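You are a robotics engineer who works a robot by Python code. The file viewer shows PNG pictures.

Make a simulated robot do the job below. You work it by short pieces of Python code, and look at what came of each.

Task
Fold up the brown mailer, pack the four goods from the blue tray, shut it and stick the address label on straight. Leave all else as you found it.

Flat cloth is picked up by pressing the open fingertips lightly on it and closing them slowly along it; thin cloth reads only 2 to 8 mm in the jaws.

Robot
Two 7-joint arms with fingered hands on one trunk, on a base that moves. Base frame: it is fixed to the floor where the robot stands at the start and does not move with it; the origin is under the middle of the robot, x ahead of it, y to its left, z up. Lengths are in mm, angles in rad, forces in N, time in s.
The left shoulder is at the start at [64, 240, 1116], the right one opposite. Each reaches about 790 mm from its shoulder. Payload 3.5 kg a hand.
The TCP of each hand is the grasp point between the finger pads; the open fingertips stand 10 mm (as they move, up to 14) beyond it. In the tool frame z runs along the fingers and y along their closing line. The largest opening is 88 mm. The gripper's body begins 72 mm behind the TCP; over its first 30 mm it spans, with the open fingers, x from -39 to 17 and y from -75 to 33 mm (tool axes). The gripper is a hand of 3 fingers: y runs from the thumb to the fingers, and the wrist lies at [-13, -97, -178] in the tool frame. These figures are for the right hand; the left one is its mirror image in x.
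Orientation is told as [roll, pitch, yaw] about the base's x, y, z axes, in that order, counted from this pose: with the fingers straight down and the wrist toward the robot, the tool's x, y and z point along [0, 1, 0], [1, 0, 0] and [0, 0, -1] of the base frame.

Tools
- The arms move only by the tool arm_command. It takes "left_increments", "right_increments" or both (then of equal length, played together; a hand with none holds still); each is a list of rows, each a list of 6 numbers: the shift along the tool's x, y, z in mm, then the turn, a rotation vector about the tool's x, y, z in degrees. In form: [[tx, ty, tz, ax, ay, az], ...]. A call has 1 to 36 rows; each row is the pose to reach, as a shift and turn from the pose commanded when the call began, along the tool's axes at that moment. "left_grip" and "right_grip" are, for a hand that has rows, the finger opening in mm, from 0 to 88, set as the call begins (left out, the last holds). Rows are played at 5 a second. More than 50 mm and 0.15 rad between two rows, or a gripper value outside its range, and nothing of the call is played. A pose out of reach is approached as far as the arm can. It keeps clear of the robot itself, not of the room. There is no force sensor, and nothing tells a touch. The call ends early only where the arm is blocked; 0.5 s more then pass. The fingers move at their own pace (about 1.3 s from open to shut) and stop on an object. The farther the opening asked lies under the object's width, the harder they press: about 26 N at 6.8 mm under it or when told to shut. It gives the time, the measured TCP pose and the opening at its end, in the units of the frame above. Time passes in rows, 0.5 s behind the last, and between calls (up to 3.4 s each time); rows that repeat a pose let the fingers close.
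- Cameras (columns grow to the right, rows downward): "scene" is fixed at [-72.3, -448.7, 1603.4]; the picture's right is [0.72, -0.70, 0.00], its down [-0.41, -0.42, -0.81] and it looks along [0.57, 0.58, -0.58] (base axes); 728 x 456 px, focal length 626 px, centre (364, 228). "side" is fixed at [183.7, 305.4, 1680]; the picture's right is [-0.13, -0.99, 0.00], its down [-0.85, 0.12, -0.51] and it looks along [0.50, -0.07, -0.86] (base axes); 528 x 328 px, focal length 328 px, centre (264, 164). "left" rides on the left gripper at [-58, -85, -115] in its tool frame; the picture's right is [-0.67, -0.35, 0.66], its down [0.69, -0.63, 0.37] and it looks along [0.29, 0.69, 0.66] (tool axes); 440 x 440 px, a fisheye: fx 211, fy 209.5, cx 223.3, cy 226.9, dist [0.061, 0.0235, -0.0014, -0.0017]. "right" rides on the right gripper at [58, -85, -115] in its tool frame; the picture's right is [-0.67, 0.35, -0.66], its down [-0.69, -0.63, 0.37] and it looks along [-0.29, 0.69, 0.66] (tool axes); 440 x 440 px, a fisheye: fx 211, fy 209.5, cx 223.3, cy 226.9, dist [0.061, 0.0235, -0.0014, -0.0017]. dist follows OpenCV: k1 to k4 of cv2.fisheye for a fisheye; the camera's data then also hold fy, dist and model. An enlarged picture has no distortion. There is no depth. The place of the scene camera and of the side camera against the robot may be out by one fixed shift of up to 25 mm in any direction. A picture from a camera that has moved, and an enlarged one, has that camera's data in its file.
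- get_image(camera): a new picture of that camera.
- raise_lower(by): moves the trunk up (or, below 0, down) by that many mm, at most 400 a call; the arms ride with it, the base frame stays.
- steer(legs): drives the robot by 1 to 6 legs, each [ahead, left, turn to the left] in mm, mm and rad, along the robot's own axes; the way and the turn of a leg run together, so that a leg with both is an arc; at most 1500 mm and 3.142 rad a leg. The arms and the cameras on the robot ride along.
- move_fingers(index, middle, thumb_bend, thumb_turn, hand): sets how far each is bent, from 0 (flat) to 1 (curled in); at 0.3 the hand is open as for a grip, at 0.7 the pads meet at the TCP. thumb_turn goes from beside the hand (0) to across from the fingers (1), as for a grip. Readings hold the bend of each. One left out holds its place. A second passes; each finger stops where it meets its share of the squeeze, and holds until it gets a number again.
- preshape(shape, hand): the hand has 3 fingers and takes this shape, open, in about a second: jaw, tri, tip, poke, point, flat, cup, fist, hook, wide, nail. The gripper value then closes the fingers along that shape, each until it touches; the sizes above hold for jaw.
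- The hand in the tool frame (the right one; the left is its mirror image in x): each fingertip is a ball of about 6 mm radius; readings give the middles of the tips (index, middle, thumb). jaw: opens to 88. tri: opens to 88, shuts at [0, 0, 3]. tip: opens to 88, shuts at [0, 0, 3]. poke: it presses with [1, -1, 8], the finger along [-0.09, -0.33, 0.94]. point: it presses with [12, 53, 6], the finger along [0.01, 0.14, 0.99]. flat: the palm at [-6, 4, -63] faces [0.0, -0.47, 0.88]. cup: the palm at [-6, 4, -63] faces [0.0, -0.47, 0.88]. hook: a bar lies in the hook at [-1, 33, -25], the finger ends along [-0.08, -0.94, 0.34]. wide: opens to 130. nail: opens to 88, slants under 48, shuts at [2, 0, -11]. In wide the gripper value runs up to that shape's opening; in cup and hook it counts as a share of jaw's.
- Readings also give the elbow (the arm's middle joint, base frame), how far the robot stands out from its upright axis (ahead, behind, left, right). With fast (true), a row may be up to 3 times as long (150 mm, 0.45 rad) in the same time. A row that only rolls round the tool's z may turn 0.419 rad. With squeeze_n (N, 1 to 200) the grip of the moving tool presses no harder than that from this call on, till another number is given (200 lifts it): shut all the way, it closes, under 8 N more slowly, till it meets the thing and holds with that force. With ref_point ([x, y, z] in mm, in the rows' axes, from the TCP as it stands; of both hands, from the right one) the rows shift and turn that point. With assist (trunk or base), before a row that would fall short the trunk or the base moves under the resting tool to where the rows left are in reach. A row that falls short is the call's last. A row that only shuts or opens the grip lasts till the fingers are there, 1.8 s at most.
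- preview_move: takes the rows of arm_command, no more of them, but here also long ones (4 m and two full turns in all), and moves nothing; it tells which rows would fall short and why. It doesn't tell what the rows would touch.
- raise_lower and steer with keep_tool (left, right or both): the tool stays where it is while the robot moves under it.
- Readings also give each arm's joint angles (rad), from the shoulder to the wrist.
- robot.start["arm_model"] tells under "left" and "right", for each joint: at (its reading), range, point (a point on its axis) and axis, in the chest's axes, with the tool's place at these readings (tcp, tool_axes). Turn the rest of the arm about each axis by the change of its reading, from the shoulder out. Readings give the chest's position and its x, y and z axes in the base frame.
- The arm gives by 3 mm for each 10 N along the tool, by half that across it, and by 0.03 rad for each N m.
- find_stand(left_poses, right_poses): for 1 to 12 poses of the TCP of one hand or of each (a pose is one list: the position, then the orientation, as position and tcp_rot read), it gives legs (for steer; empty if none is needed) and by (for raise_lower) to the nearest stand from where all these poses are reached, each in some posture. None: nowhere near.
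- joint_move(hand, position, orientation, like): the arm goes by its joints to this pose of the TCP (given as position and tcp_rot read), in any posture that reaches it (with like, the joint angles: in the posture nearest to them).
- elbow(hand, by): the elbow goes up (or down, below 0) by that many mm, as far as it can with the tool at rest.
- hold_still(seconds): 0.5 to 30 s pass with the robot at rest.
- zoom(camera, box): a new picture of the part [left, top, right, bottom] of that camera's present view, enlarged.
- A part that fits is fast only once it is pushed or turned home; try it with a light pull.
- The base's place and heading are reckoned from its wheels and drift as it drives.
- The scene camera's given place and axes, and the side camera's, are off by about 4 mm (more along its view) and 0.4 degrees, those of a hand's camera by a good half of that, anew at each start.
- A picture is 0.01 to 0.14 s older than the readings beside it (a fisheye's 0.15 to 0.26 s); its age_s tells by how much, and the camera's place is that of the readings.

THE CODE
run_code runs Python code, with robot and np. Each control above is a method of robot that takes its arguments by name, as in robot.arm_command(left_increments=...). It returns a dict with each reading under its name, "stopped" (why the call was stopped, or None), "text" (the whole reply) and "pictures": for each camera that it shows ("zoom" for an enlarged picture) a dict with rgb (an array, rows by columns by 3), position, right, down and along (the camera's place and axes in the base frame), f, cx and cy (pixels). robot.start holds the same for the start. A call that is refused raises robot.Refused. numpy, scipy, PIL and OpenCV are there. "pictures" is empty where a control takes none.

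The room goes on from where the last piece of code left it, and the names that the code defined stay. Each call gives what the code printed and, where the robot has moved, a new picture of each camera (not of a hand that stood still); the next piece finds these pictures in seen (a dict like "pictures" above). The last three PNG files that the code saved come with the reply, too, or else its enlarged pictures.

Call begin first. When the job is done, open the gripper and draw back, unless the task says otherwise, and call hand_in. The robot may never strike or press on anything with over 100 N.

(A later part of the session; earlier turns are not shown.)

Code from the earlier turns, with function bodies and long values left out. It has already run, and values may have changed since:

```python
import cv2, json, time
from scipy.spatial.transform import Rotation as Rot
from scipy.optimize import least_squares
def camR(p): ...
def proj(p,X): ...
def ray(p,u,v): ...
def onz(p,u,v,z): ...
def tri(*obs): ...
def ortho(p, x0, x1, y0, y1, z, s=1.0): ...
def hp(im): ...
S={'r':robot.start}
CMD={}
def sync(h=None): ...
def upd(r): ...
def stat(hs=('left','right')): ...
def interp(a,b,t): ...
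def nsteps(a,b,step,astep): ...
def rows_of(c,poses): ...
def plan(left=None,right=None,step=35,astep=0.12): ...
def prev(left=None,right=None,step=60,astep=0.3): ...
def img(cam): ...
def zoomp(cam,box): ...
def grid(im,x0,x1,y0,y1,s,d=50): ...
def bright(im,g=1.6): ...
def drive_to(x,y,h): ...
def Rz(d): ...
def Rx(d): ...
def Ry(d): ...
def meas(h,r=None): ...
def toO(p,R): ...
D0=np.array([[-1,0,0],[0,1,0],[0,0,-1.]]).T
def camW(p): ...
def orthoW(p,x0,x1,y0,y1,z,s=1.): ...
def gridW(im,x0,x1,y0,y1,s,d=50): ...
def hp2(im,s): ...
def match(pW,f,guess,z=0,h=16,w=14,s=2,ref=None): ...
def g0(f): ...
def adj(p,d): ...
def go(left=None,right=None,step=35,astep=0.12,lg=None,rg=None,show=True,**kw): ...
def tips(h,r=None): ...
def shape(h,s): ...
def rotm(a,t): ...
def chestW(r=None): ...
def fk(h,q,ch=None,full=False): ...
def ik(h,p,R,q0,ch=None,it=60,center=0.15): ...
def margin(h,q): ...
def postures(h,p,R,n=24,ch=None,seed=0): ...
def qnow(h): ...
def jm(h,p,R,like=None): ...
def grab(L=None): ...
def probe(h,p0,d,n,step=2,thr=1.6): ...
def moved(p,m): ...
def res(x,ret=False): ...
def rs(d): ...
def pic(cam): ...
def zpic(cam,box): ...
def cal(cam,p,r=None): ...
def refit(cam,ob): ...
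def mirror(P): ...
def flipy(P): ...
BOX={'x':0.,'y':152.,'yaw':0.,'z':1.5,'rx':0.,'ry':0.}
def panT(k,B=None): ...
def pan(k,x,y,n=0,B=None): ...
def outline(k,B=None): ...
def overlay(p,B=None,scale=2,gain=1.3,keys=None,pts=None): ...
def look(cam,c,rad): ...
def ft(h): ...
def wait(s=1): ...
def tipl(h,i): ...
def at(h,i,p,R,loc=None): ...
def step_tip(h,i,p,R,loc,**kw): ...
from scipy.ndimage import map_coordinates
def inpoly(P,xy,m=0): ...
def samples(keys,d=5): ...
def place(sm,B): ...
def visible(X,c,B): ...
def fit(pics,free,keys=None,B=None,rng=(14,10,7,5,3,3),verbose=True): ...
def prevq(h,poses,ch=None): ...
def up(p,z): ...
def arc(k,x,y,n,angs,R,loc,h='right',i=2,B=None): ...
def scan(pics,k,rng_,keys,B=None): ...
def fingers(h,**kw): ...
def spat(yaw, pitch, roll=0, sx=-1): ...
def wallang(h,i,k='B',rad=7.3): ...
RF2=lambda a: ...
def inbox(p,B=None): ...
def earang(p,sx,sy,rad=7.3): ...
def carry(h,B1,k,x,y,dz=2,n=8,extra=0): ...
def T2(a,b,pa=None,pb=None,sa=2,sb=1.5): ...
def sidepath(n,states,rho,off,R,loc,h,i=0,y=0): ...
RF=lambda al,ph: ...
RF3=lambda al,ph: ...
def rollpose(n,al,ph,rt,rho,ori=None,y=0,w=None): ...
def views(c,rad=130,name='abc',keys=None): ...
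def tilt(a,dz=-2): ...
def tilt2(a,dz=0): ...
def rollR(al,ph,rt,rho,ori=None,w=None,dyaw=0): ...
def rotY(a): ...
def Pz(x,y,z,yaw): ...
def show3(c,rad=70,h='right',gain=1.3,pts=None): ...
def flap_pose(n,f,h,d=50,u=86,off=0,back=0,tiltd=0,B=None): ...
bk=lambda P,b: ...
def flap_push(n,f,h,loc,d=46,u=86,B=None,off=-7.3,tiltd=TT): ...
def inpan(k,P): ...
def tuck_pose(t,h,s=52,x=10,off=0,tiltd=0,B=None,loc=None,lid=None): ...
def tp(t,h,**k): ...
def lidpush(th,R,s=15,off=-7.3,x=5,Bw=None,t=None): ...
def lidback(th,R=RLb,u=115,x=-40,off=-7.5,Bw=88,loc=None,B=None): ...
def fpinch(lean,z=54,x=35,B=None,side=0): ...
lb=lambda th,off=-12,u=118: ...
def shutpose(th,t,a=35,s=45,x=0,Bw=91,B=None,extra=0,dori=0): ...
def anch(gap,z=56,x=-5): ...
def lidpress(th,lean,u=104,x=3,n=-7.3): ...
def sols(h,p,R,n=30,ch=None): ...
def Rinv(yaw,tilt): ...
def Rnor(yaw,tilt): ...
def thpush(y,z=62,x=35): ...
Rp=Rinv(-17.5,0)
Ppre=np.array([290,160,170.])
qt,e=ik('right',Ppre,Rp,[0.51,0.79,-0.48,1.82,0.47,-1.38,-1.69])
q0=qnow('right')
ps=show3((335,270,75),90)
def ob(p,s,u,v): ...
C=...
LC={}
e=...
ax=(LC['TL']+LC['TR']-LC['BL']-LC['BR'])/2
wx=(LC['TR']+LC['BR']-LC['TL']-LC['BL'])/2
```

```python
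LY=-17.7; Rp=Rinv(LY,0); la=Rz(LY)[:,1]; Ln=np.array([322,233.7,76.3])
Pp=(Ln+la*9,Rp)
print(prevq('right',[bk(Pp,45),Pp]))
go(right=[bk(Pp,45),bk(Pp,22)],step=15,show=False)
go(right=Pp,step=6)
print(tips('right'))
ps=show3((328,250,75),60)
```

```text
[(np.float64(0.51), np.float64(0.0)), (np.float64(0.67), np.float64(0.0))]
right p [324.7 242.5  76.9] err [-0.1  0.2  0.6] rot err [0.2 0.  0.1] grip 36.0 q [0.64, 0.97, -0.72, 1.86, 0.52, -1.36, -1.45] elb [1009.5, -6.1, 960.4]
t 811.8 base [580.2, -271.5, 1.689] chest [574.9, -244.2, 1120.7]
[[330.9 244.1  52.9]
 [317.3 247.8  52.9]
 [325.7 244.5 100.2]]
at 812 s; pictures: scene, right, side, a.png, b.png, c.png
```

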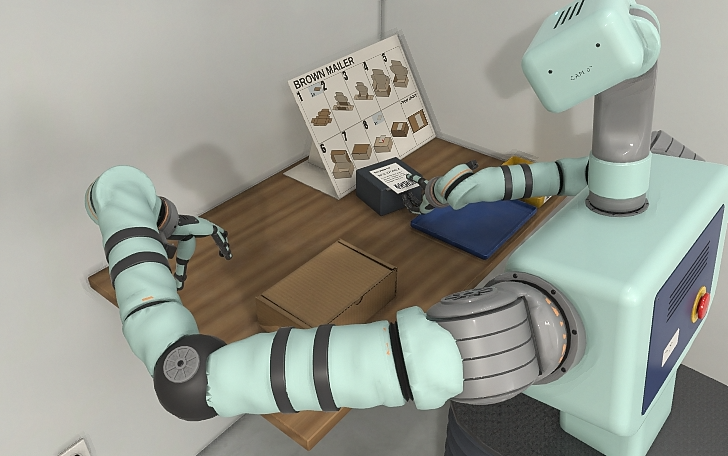

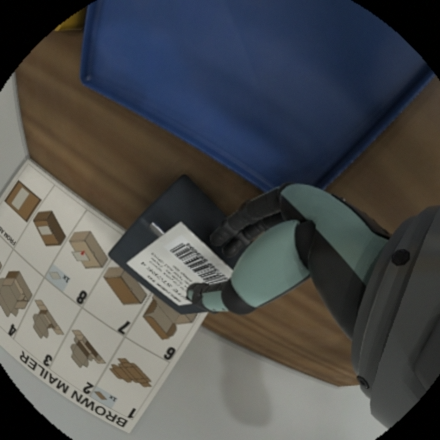

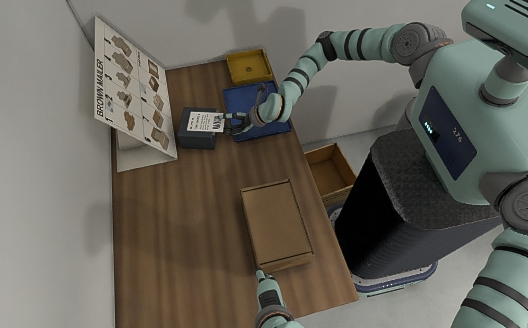

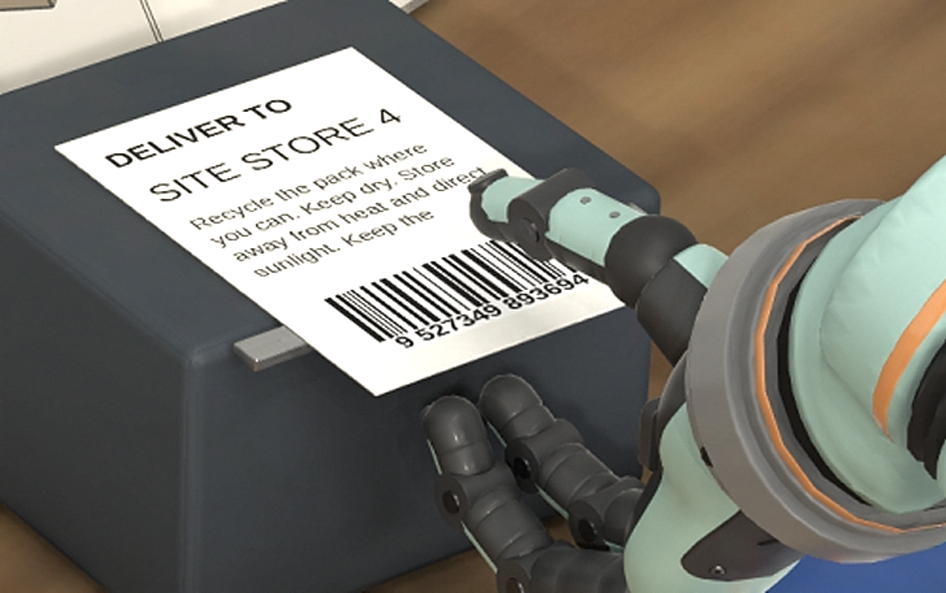

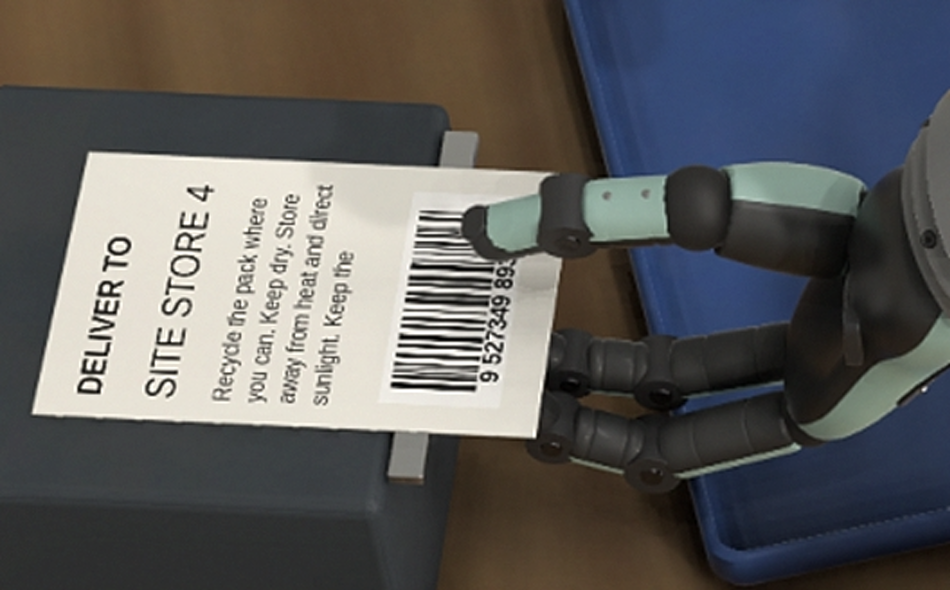

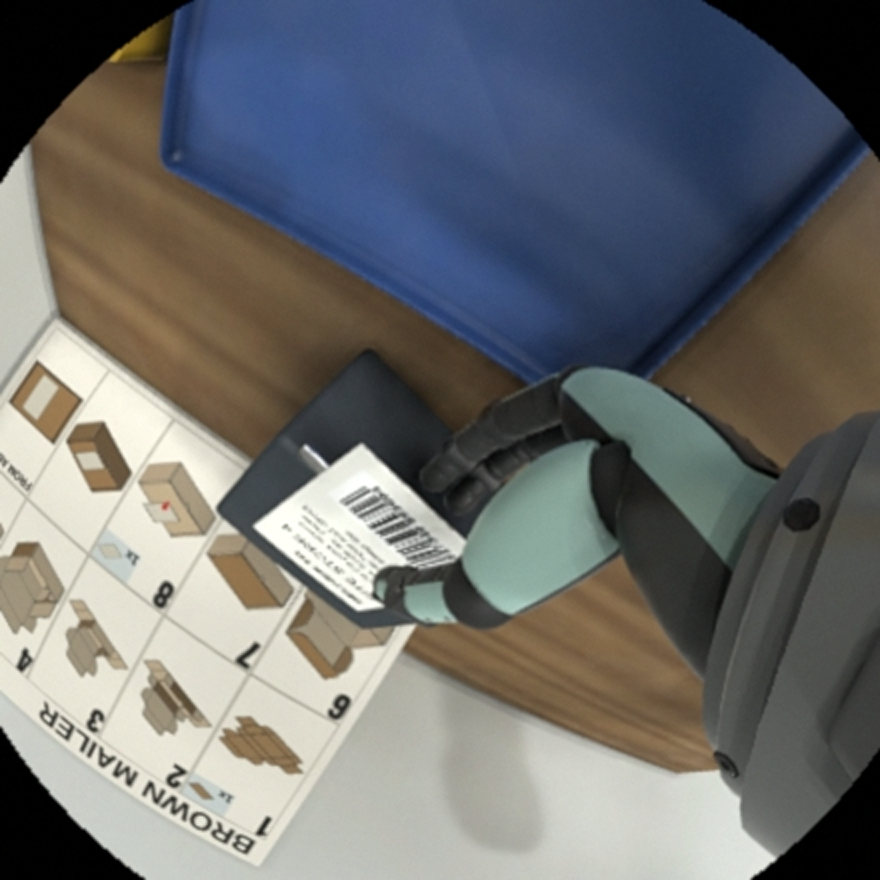

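```python
go(right=[Pp,Pp],rg=12,squeeze_n=14)
print(S['r']['right_fingertips'])
go(right=[Pp,Pp,Pp,Pp,Pp],rg=0)
print(S['r']['right_fingertips'])
ps=show3((328,250,75),60)
```

```text
right p [326.7 242.2  75.6] err [ 2.  -0.1 -0.7] rot err [0.1 0.  0.1] grip 11.7 q [0.64, 0.97, -0.72, 1.85, 0.52, -1.36, -1.45] elb [1009.0, -4.2, 964.1]
t 813.5 base [580.2, -271.5, 1.689] chest [575.0, -244.2, 1120.7]
[[4.9, 8.3, 2.1], [-8.8, 9.8, 3.0], [1.3, -7.5, 0.7]]
right p [326.7 242.1  75.7] err [ 2.  -0.2 -0.6] rot err [0.2 0.1 0.2] grip 0.0 q [0.64, 0.97, -0.72, 1.85, 0.52, -1.36, -1.45] elb [1009.0, -4.2, 964.1]
t 815.0 base [580.2, -271.5, 1.689] chest [574.9, -244.4, 1120.7]
[[4.4, 4.4, 2.4], [-8.8, 3.7, 3.2], [-0.2, -4.8, 1.8]]
at 815 s; pictures: scene, right, side, a.png, b.png, c.png
```

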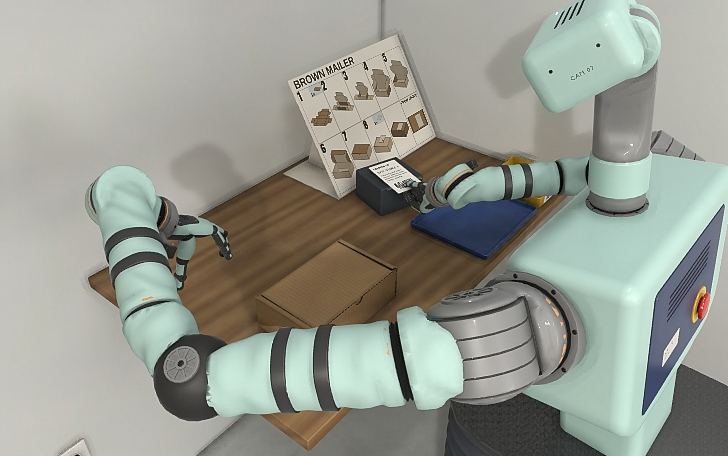

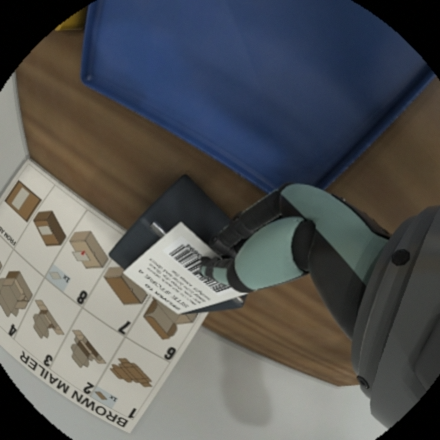

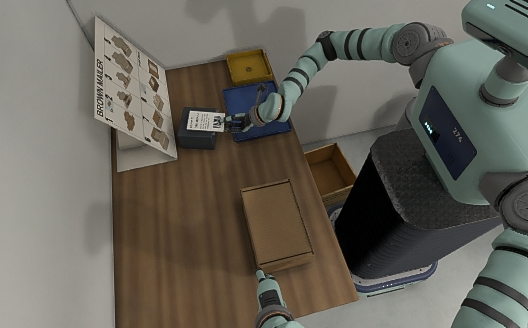

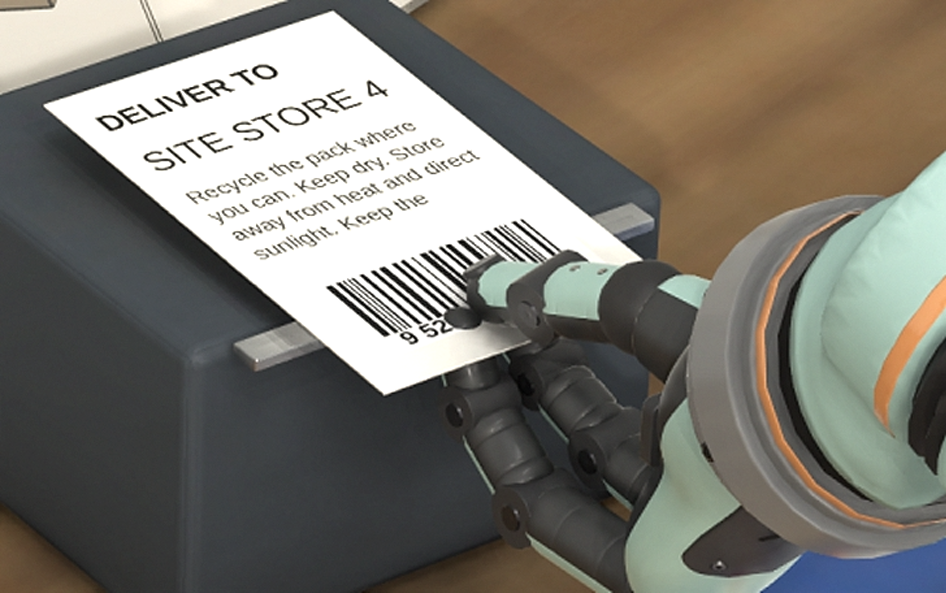

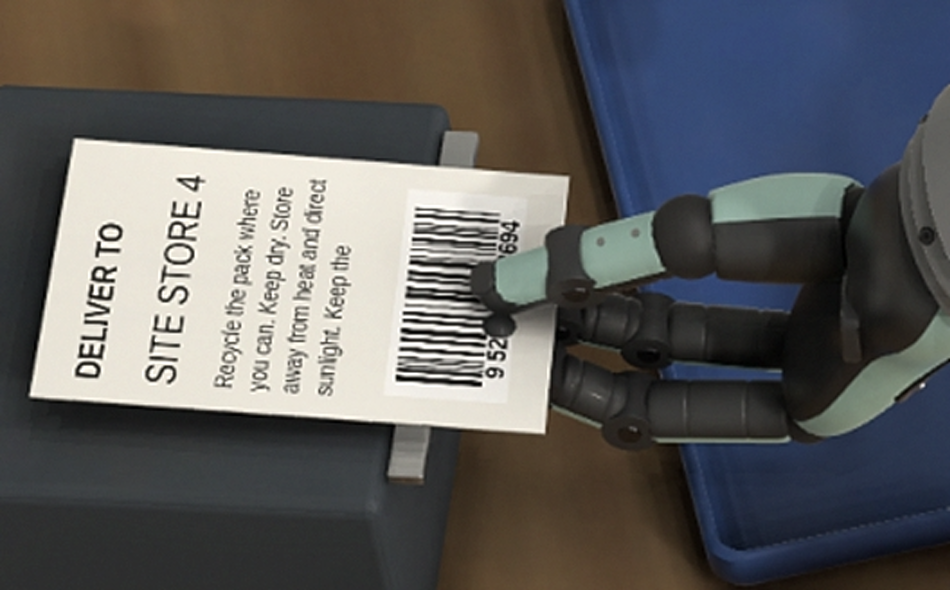

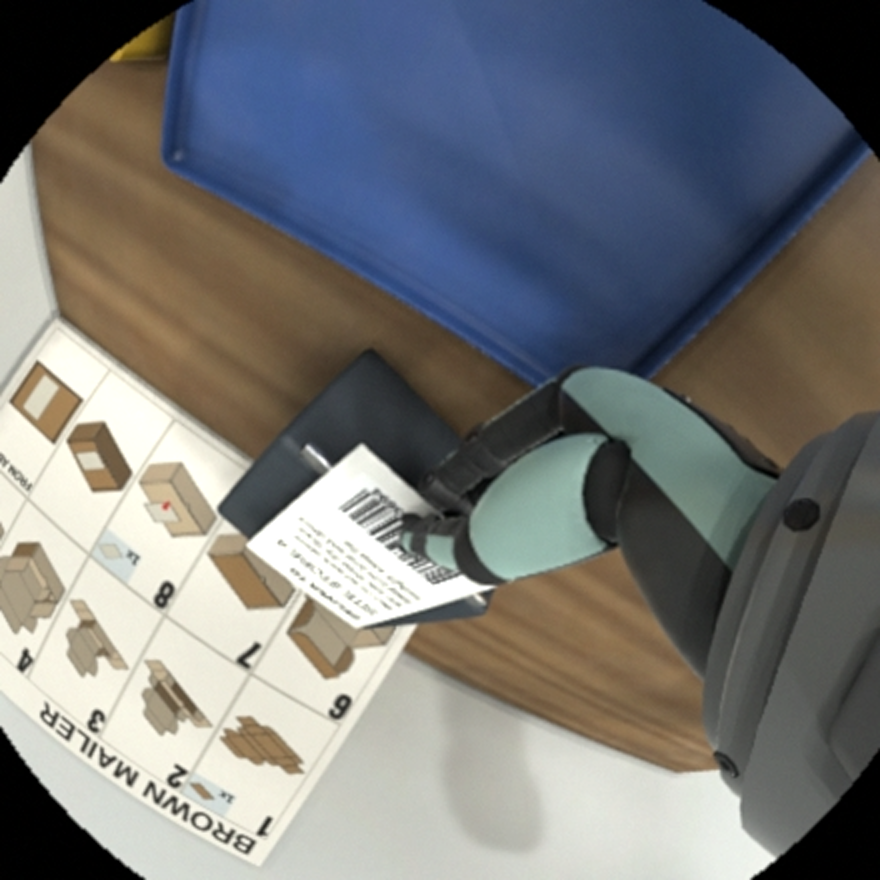

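```python
p,R=CMD['right']
go(right=[(p+[0,0,8]-la*3,R),(p+[0,0,25]-la*10,R),(p+[0,0,60]-la*30,R)],step=8)
print(S['r']['right_fingertips'])
ps=show3(CMD['right'][0]+la*45,80)
```

```text
right p [316.1 213.4 136.6] err [ 0.5 -0.2  0.3] rot err [0.2 0.1 0.2] grip 0.0 q [0.62, 1.05, -0.62, 2.09, 0.7, -1.59, -1.4] elb [1025.8, -11.5, 980.8]
t 817.6 base [580.2, -271.5, 1.689] chest [574.0, -244.2, 1120.4]
[[4.4, 4.4, 2.4], [-8.8, 3.7, 3.2], [-0.2, -4.8, 1.8]]
at 818 s; pictures: scene, right, side, a.png, b.png, c.png
```

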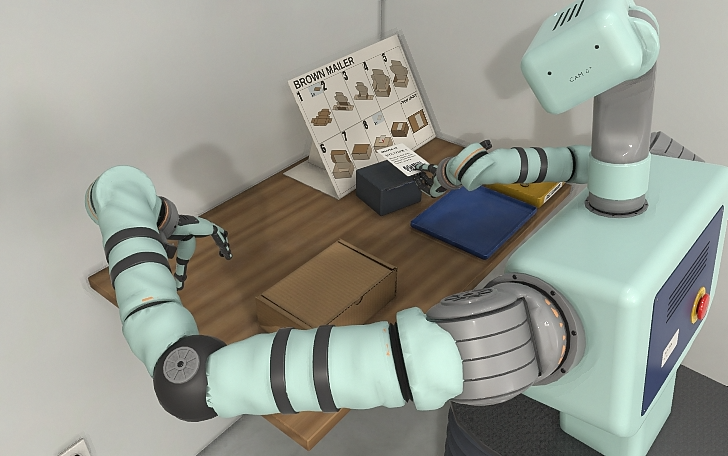

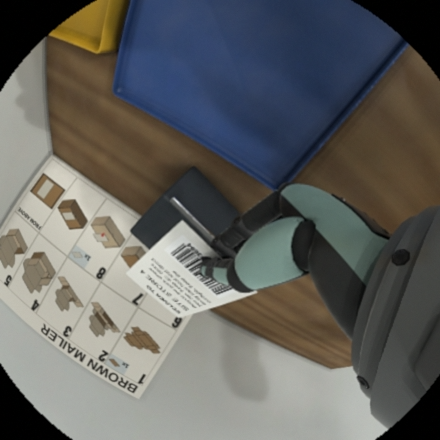

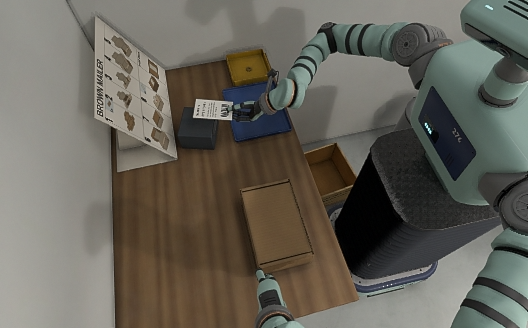

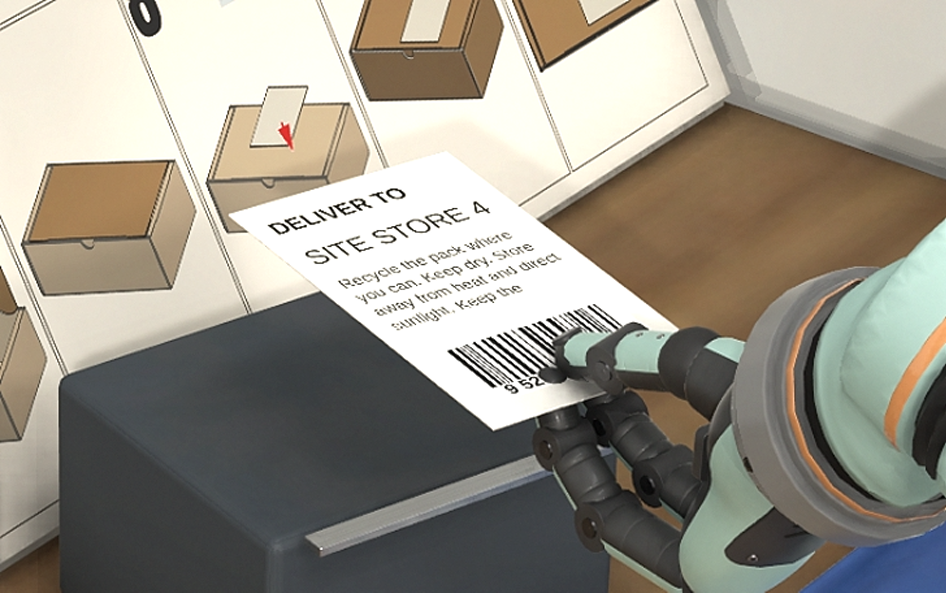

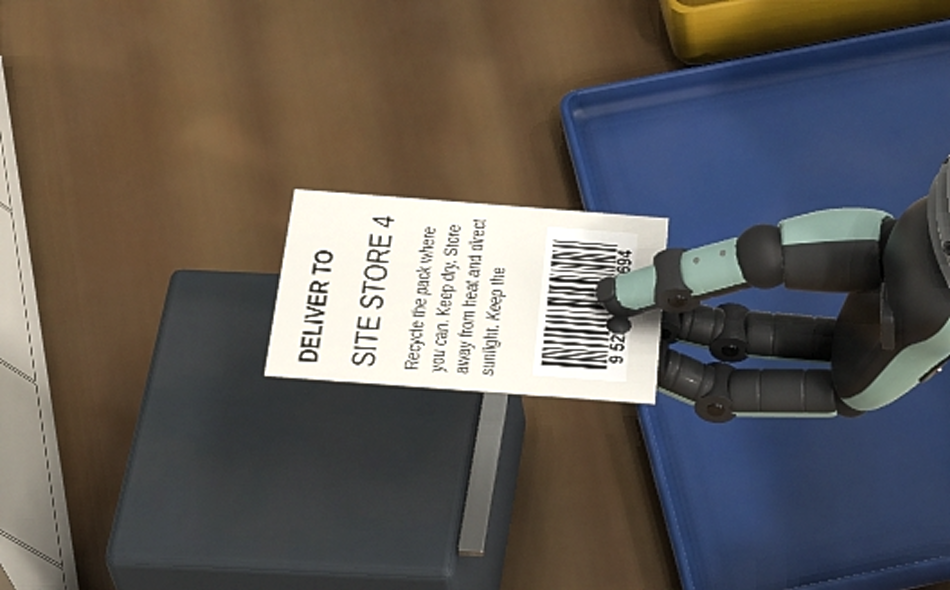

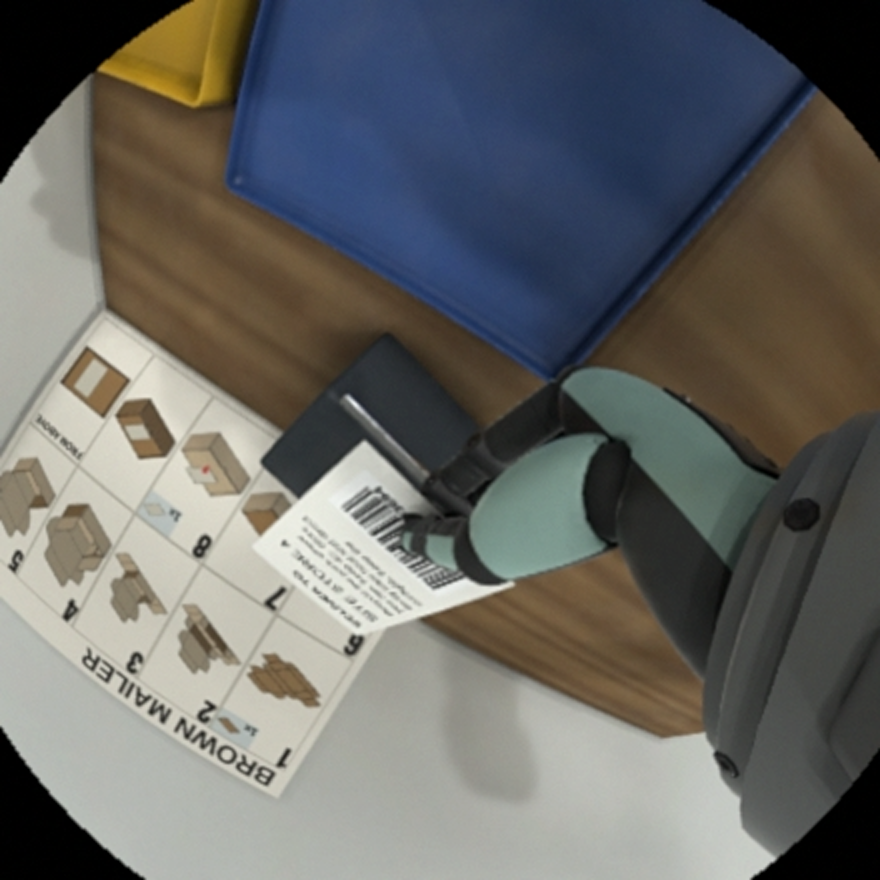

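```python
LW,LL=38.,57.
def lcorn(T): return T[0]+np.array([[-LW,LL,0],[LW,LL,0],[LW,-LL,0],[-LW,-LL,0]])@T[1].T
def fitlab(pics,T,rng=(6,4,3,2),verbose=True,flat=None):
    sm=[]
    for a,b in [((-LW,LL),(LW,LL)),((LW,LL),(LW,-LL)),((LW,-LL),(-LW,-LL)),((-LW,-LL),(-LW,LL))]:
        a=np.array(a);b=np.array(b); d=(b-a)/np.linalg.norm(b-a); n=np.array([-d[1],d[0]])
        for s in np.linspace(.05,.95,24): sm.append(np.r_[a+(b-a)*s,0,d,0,n,0])
    sm=np.array(sm); G=[cv2.GaussianBlur(p['rgb'].astype(np.float32).min(2),(0,0),0.7) for p in pics]
    for w in rng:
        M=[]
        for p,g in zip(pics,G):
            X=T[0]+sm[:,:3]@T[1].T; uv=proj(p,X); t=proj(p,X+sm[:,3:6]@T[1].T)-uv; t/=np.linalg.norm(t,axis=1)[:,None]; n=np.c_[-t[:,1],t[:,0]]
            n*=np.sign(((proj(p,X+sm[:,6:]@T[1].T)-uv)*n).sum(1))[:,None]
            ppm=p['f']/np.linalg.norm(X-p['position'],axis=1); o=np.linspace(-1,1,61)[None]*np.maximum(w*ppm,3)[:,None]
            Q=uv[:,None]+o[...,None]*n[:,None]; smp=lambda Q:map_coordinates(g,[Q[...,1],Q[...,0]],order=1,mode='nearest')
            D=smp(Q-n[:,None])-smp(Q+n[:,None]); j=D.argmax(1); i=np.arange(len(j)); q=Q[i,j]
            H,Wd=g.shape; good=(D.max(1)>30)&(smp(q-2.5*n)>0.75*np.percentile(smp(uv-3*n),80))&(q[:,0]>3)&(q[:,0]<Wd-4)&(q[:,1]>3)&(q[:,1]<H-4)
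            M.append((i[good],q[good],n[good],ppm[good]))
        def mk(v): return (T[0]+v[:3],Rot.from_rotvec(v[3:]/50).as_matrix()@T[1])
        def rs(v):
            T2=mk(v); X=T2[0]+sm[:,:3]@T2[1].T
            return np.concatenate([((proj(p,X[m[0]])-m[1])*m[2]).sum(1)/m[3] for p,m in zip(pics,M)]+[v*0.02])
        s=least_squares(rs,np.zeros(6),loss='cauchy',f_scale=max(.8,w/3)); T=mk(s.x)
    if verbose: print('label',np.round(T[0],1),'yaw,pitch,roll',np.round(Rot.from_matrix(T[1]).as_euler('ZXY',degrees=True),2).tolist(),'n',[len(m[0]) for m in M],'med',round(float(np.median(np.abs(s.fun))),2))
    return T
def inhand(T,h='right',P=None):
    p,R=P or meas(h); return (R.T@(T[0]-p),R.T@T[1])
def fromhand(Th,P): return (P[0]+P[1]@Th[0],P[1]@Th[1])
def handfor(Th,T): R=T[1]@Th[1].T; return (T[0]-R@Th[0],R)
C={'TL':[(229,215),(264,376),(364,636)],'TR':[(446,151),(295,189),(253,546)],'BR':[None,(669,218),(364,440)],'BL':[(493,431),(655,404),(513,584)]}
LCn={k:tri(*[ob(p,s,*uv) for p,s,uv in zip(ps,(1.3,1.8,2),v) if uv])[0] for k,v in C.items()}
ay=(LCn['TL']+LCn['TR']-LCn['BL']-LCn['BR']); ay/=np.linalg.norm(ay); axx=(LCn['TR']+LCn['BR']-LCn['TL']-LCn['BL']); axx-=ay*(axx@ay); axx/=np.linalg.norm(axx)
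T=(sum(LCn.values())/4,np.c_[axx,ay,np.cross(axx,ay)])
T=fitlab(ps,T); Th=inhand(T); print(Th)
def labT(dz=0,tilt=11,x=20.3,yfar=57,dyaw=0):
    Rl=Rz(BOX['yaw']+dyaw)@Rx(-tilt); far=pan('base',x,yfar,0); far[2]=75.5+dz
    return (far-Rl@[0,LL,0],Rl)
Ph=handfor(Th,labT(50)); print(Ph)
mid=(np.array([160,160,165.]),Rinv(-8,8))
print(prevq('right',[mid,Ph,handfor(Th,labT(0))]))
```

```text
label [326.8 258.7 142. ] yaw,pitch,roll [-14.77, 6.23, 2.95] n [63, 84, 49] med 0.25
(array([-3.4, -5.3, 46.4]), array([[ 1. , -0. ,  0.1],
       [ 0. , -0.1, -1. ],
       [ 0.1,  1. , -0.1]]))
(array([-17.6, 118.9, 145. ]), array([[ 1. ,  0. ,  0.1],
       [-0.1, -0.3,  1. ],
       [ 0.1, -1. , -0.3]]))
[(np.float64(0.24), np.float64(0.0)), (np.float64(0.49), np.float64(0.0)), (np.float64(0.58), np.float64(0.0))]
at 818 s; pictures: none, as the robot has not moved
```

```python
go(right=[(np.array([280,190,160.]),Rinv(-15,3)),mid,handfor(Th,labT(55)),handfor(Th,labT(40))],step=16,astep=0.06)
print(S['r']['right_fingertips'])
ps=show3(pan('base',10,0,90),110)
pl=pic('left')
T=fitlab(ps+[pl],fromhand(Th,meas('right'))); print(inhand(T)); print(inpan('base',lcorn(T)))
```

```text
right p [-17.7 119.2 134. ] err [-0.1  0.3 -1.1] rot err [-0.2  0.1 -0. ] grip 0.0 q [1.29, 0.36, -1.21, 2.0, 1.51, -2.46, -0.55] elb [782.1, 114.9, 998.8]
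t 823.6 base [580.2, -271.5, 1.689] chest [573.7, -244.6, 1118.4]
[[6.2, 3.8, 3.1], [-8.8, 3.7, 3.2], [0.2, -2.9, 2.1]]
label [-17.3 166.1 125.8] yaw,pitch,roll [-1.8, -8.93, -2.29] n [76, 85, 76, 80] med 0.27
(array([-2.4, -6.2, 47.1]), array([[ 1. , -0. ,  0. ],
       [ 0. , -0.1, -1. ],
       [ 0. ,  1. , -0.1]]))
[[-15.8  59.  114. ]
 [ 60.1  58.1 117. ]
 [ 58.1 -54.5 134.7]
 [-17.8 -53.6 131.7]]
at 824 s; pictures: scene, right, side, a.png, b.png, c.png
```

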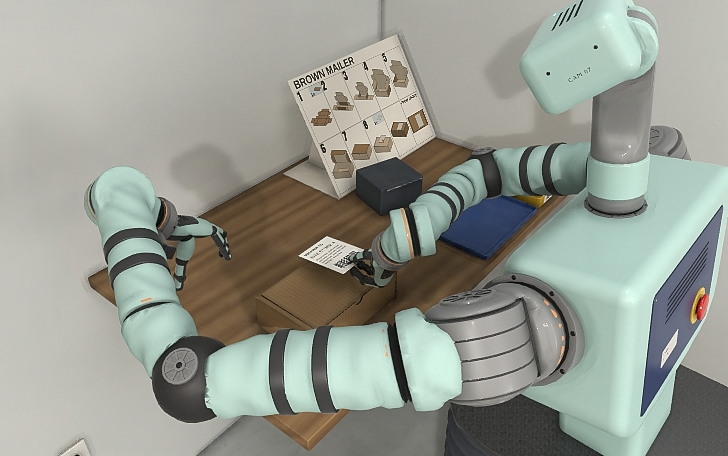

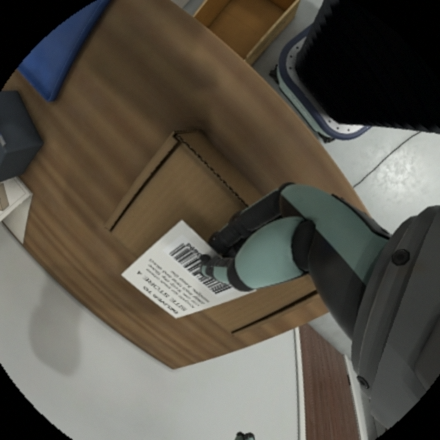

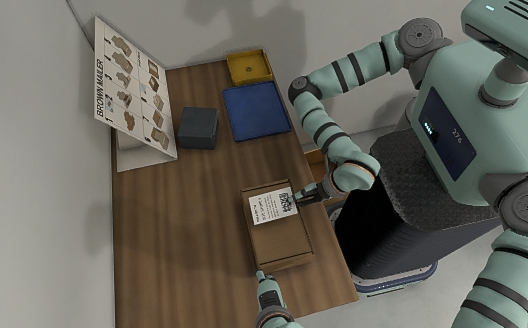

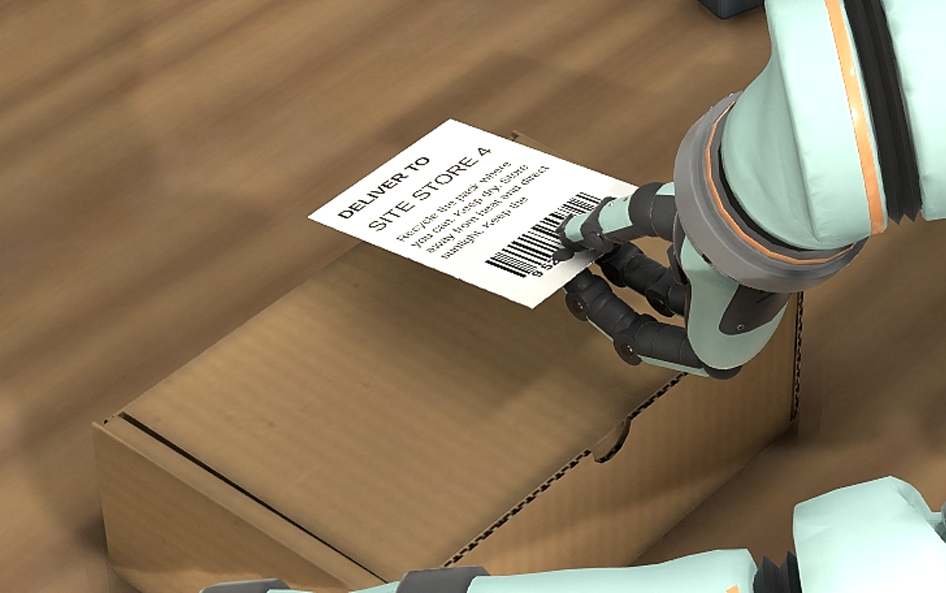

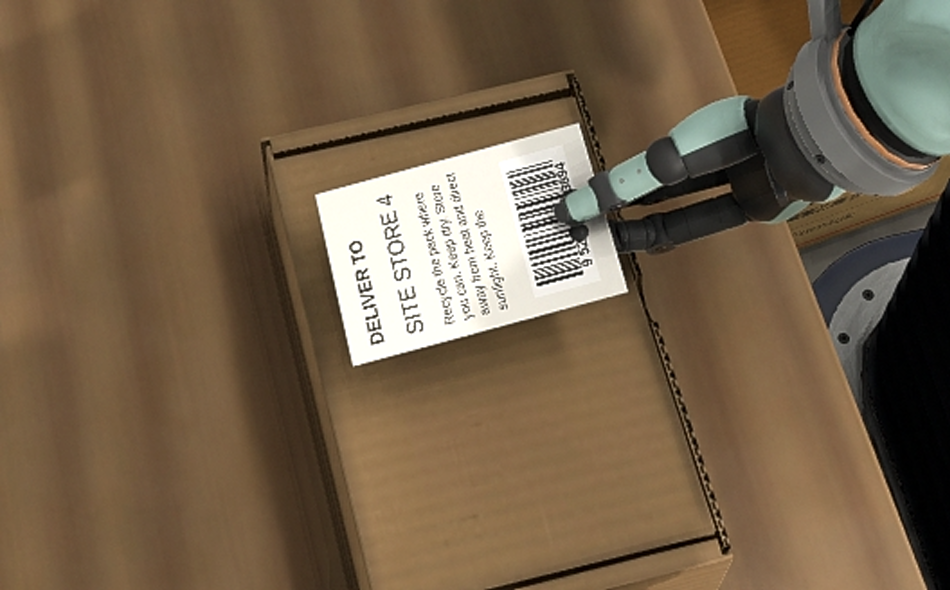

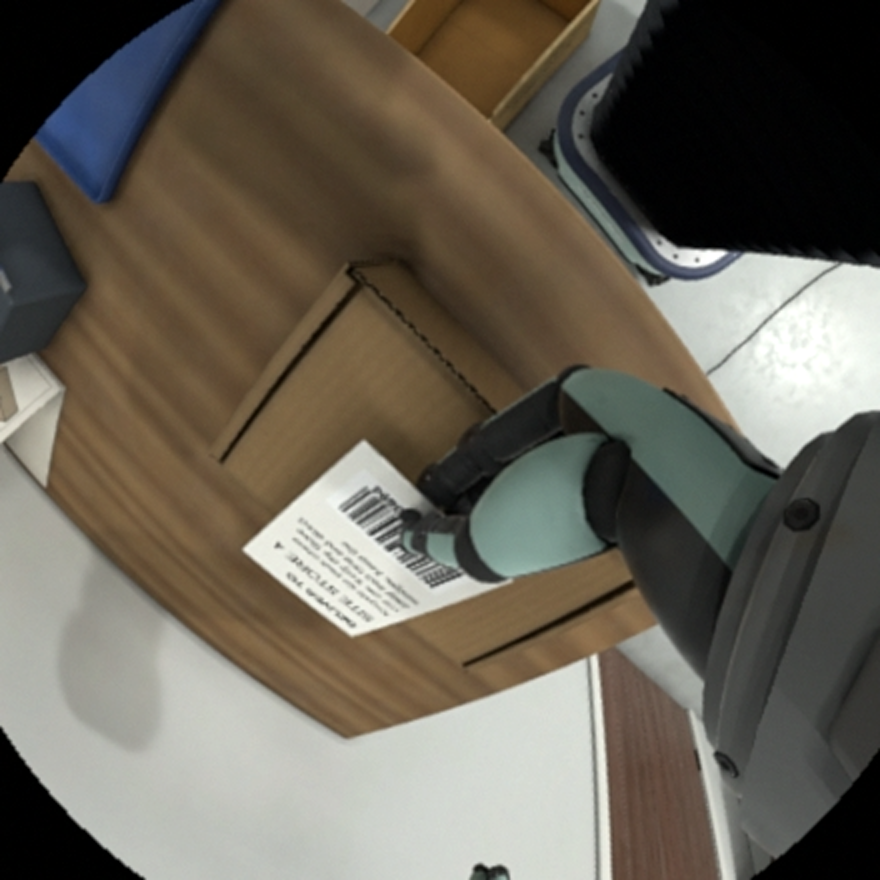

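```python
Bt=dict(BOX); fit(ps+[pl],['x','y','yaw','lid'],keys=['base','F','B','lid','oR','oL','sR','sL'],B=Bt,rng=(3,3))
Bt2=dict(BOX); fit(ps[:2],['x','y','yaw'],keys=['base','F','B','lid','oR','oL','sR','sL'],B=Bt2,rng=(3,3))
T2=fitlab(ps[:2],T); T3=fitlab(ps[2:],T)
Th=inhand(T,P=CMD['right'])
shape('left','poke')
go(right=handfor(Th,labT(10,tilt=11.5)),step=6)
ps=show3(pan('base',10,0,80),110)
pl=pic('left')
T=fitlab(ps+[pl],fromhand(Th,CMD['right'])); print(inhand(T)); print(inpan('base',lcorn(T)))
RPk=Rz(-80)@Rx(5)@D0
print(prevq('left',[at('left',0,pan('base',20,45,z),RPk) for z in (150,110,83)]))
```

```text
fit {'x': -38.2, 'y': 163.9, 'yaw': -0.6, 'lid': 90.9} n 1643 med 0.75
fit {'x': -39.3, 'y': 164.2, 'yaw': -0.5} n 808 med 0.7
label [-17.2 166.2 125.7] yaw,pitch,roll [-2.0, -9.12, -2.34] n [76, 85] med 0.13
label [-15.8 164.6 128.4] yaw,pitch,roll [-2.12, -9.17, -1.88] n [76] med 0.09
left poke [0.67, 0.91, 1.0, 0.9] [[-1.3, 4.1, 4.4], [8.4, -2.4, -37.1], [-10.7, 0.6, -31.7]]
right p [-17.7 120.3 107.7] err [-0.1  2.1 -0.4] rot err [-0.   0.1  0.1] grip 0.0 q [1.22, 0.37, -1.2, 1.98, 1.37, -2.32, -0.68] elb [797.9, 102.0, 980.0]
t 826.6 base [580.2, -271.5, 1.689] chest [573.9, -244.6, 1118.4]
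label [-17.9 165.3  98.3] yaw,pitch,roll [-0.28, -11.12, 0.97] n [76, 87, 76, 80] med 0.46
(array([-2. , -6.3, 45.5]), array([[ 1. , -0. ,  0. ],
       [ 0. , -0.1, -1. ],
       [ 0. ,  1. , -0.1]]))
[[-17.9  57.2  86.4]
 [ 58.1  57.6  85.2]
 [ 59.1 -54.2 107.1]
 [-16.9 -54.7 108.4]]
[(np.float64(1.0), np.float64(0.0)), (np.float64(0.96), np.float64(0.0)), (np.float64(0.93), np.float64(0.0))]
at 827 s; pictures: scene, right, left, side, a.png, b.png, c.png
```

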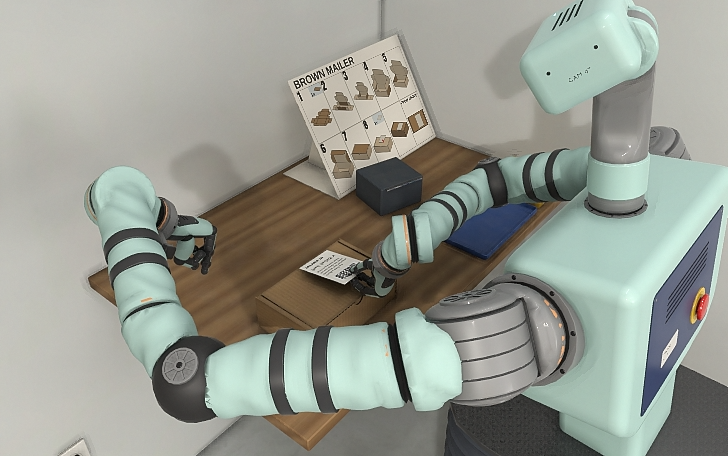

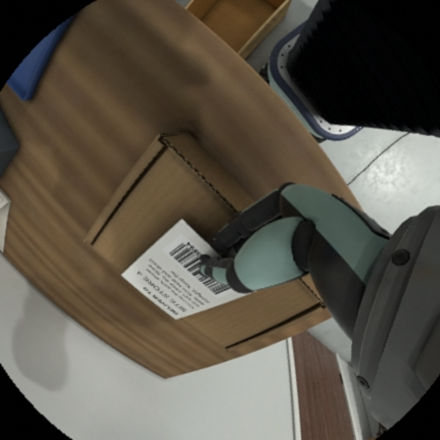

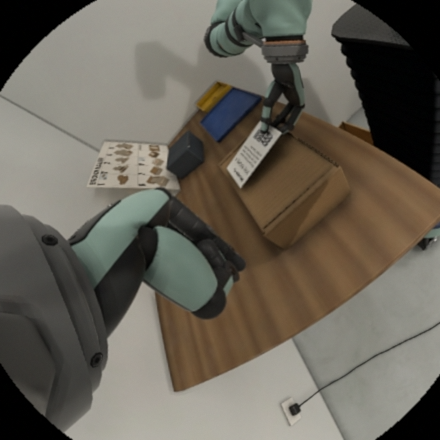

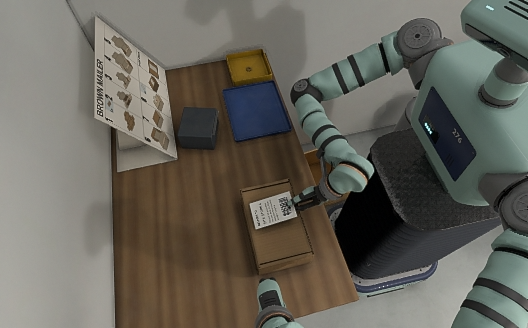

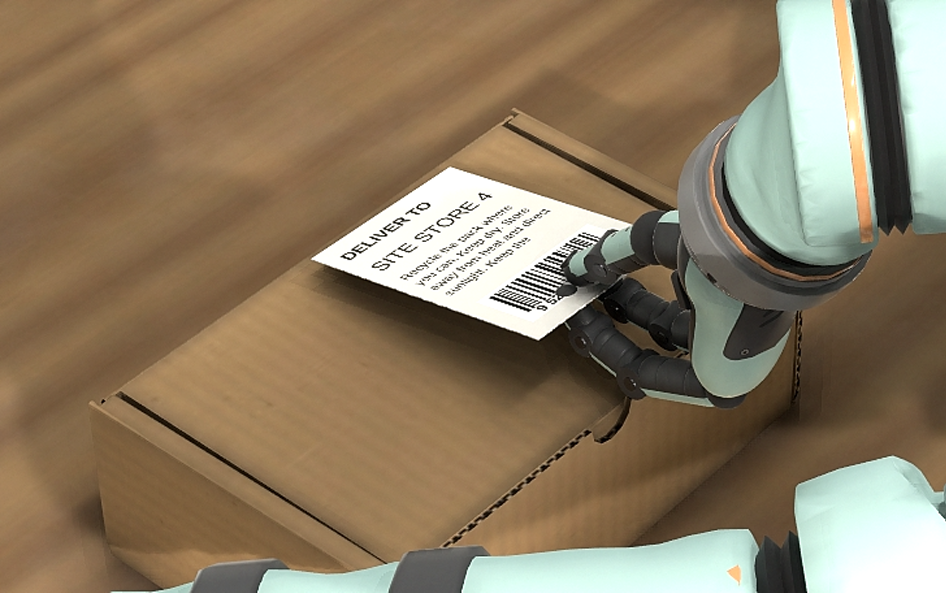

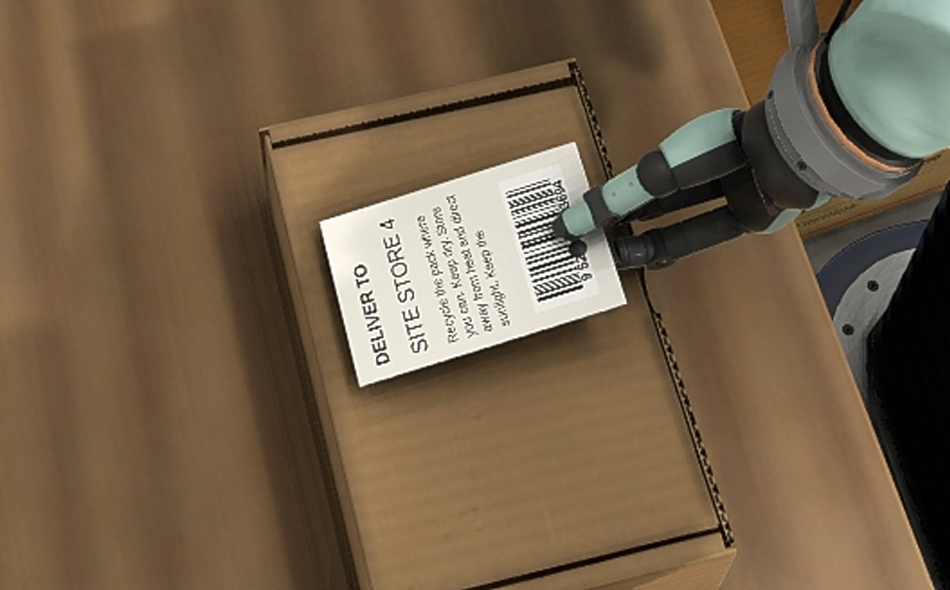

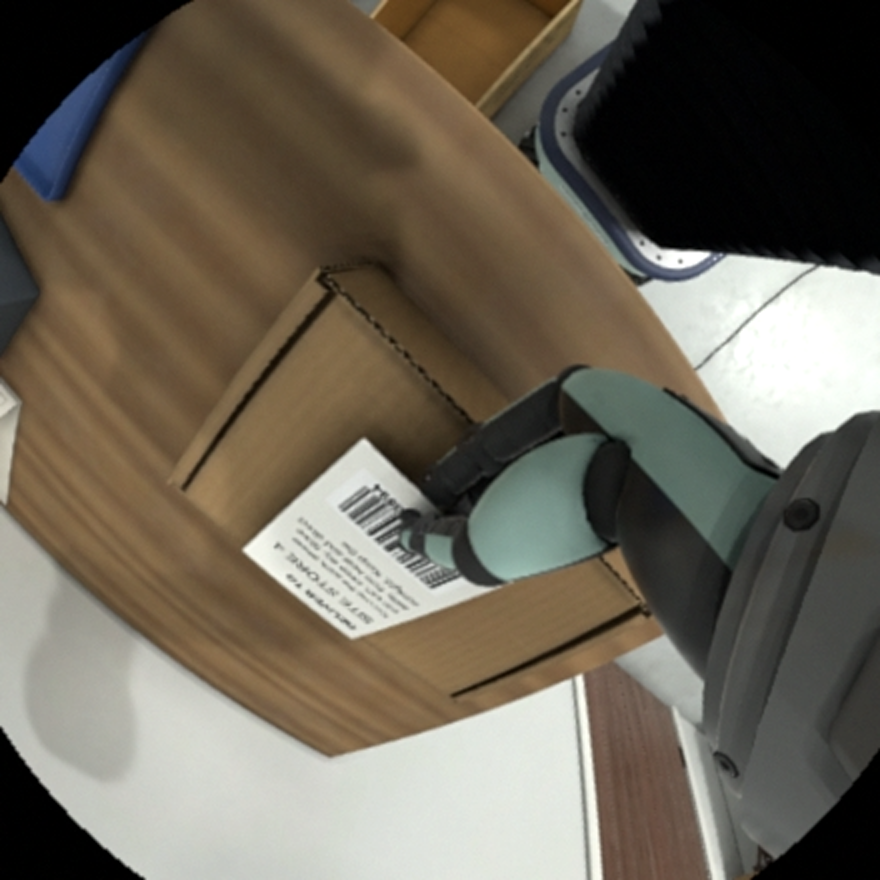

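```python
locP=tipl('left',0)
def pk(x,y,z): 
    p=pan('base',x,y,0); p[2]=z; return at('left',0,p,RPk,locP)
go(left=[pk(-90,60,190),pk(10,55,135)],step=30)
p,R=CMD['right']
go(right=(p+[0,0,-8],R),step=3)
ps=show3(pan('base',10,0,80),100,h='left')
pr=pic('right')
T=fitlab(ps+[pr],fromhand(Th,CMD['right'])); print(inhand(T)); print(inpan('base',lcorn(T))+[0,0,1.5])
```

```text
left p [-29.5 222.5 138.3] err [0.2 1.5 0.4] rot err [ 0.2 -0.1  0. ] grip 0.0 q [1.19, 0.6, -0.73, 1.42, 1.84, -1.4, -0.14] elb [213.6, 35.2, 1010.6]
t 829.0 base [580.2, -271.5, 1.689] chest [574.7, -243.5, 1119.7]
right p [-17.3 117.6  99.6] err [ 0.3 -0.6 -0.5] rot err [-0.   0.   0.2] grip 0.0 q [1.2, 0.37, -1.22, 1.97, 1.34, -2.3, -0.7] elb [795.7, 108.1, 977.7]
t 830.0 base [580.2, -271.5, 1.689] chest [574.8, -243.5, 1119.6]
label [-17.5 163.3  90.5] yaw,pitch,roll [-0.14, -11.08, 1.42] n [75, 49, 84, 77] med 0.37
(array([-2. , -6.8, 46.1]), array([[ 1. , -0. ,  0. ],
       [ 0. , -0.1, -1. ],
       [ 0. ,  1. , -0.1]]))
[[-17.6  55.2  80.5]
 [ 58.4  55.7  78.6]
 [ 59.6 -56.2 100.5]
 [-16.3 -56.7 102.4]]
at 830 s; pictures: scene, right, left, side, a.png, b.png, c.png
```

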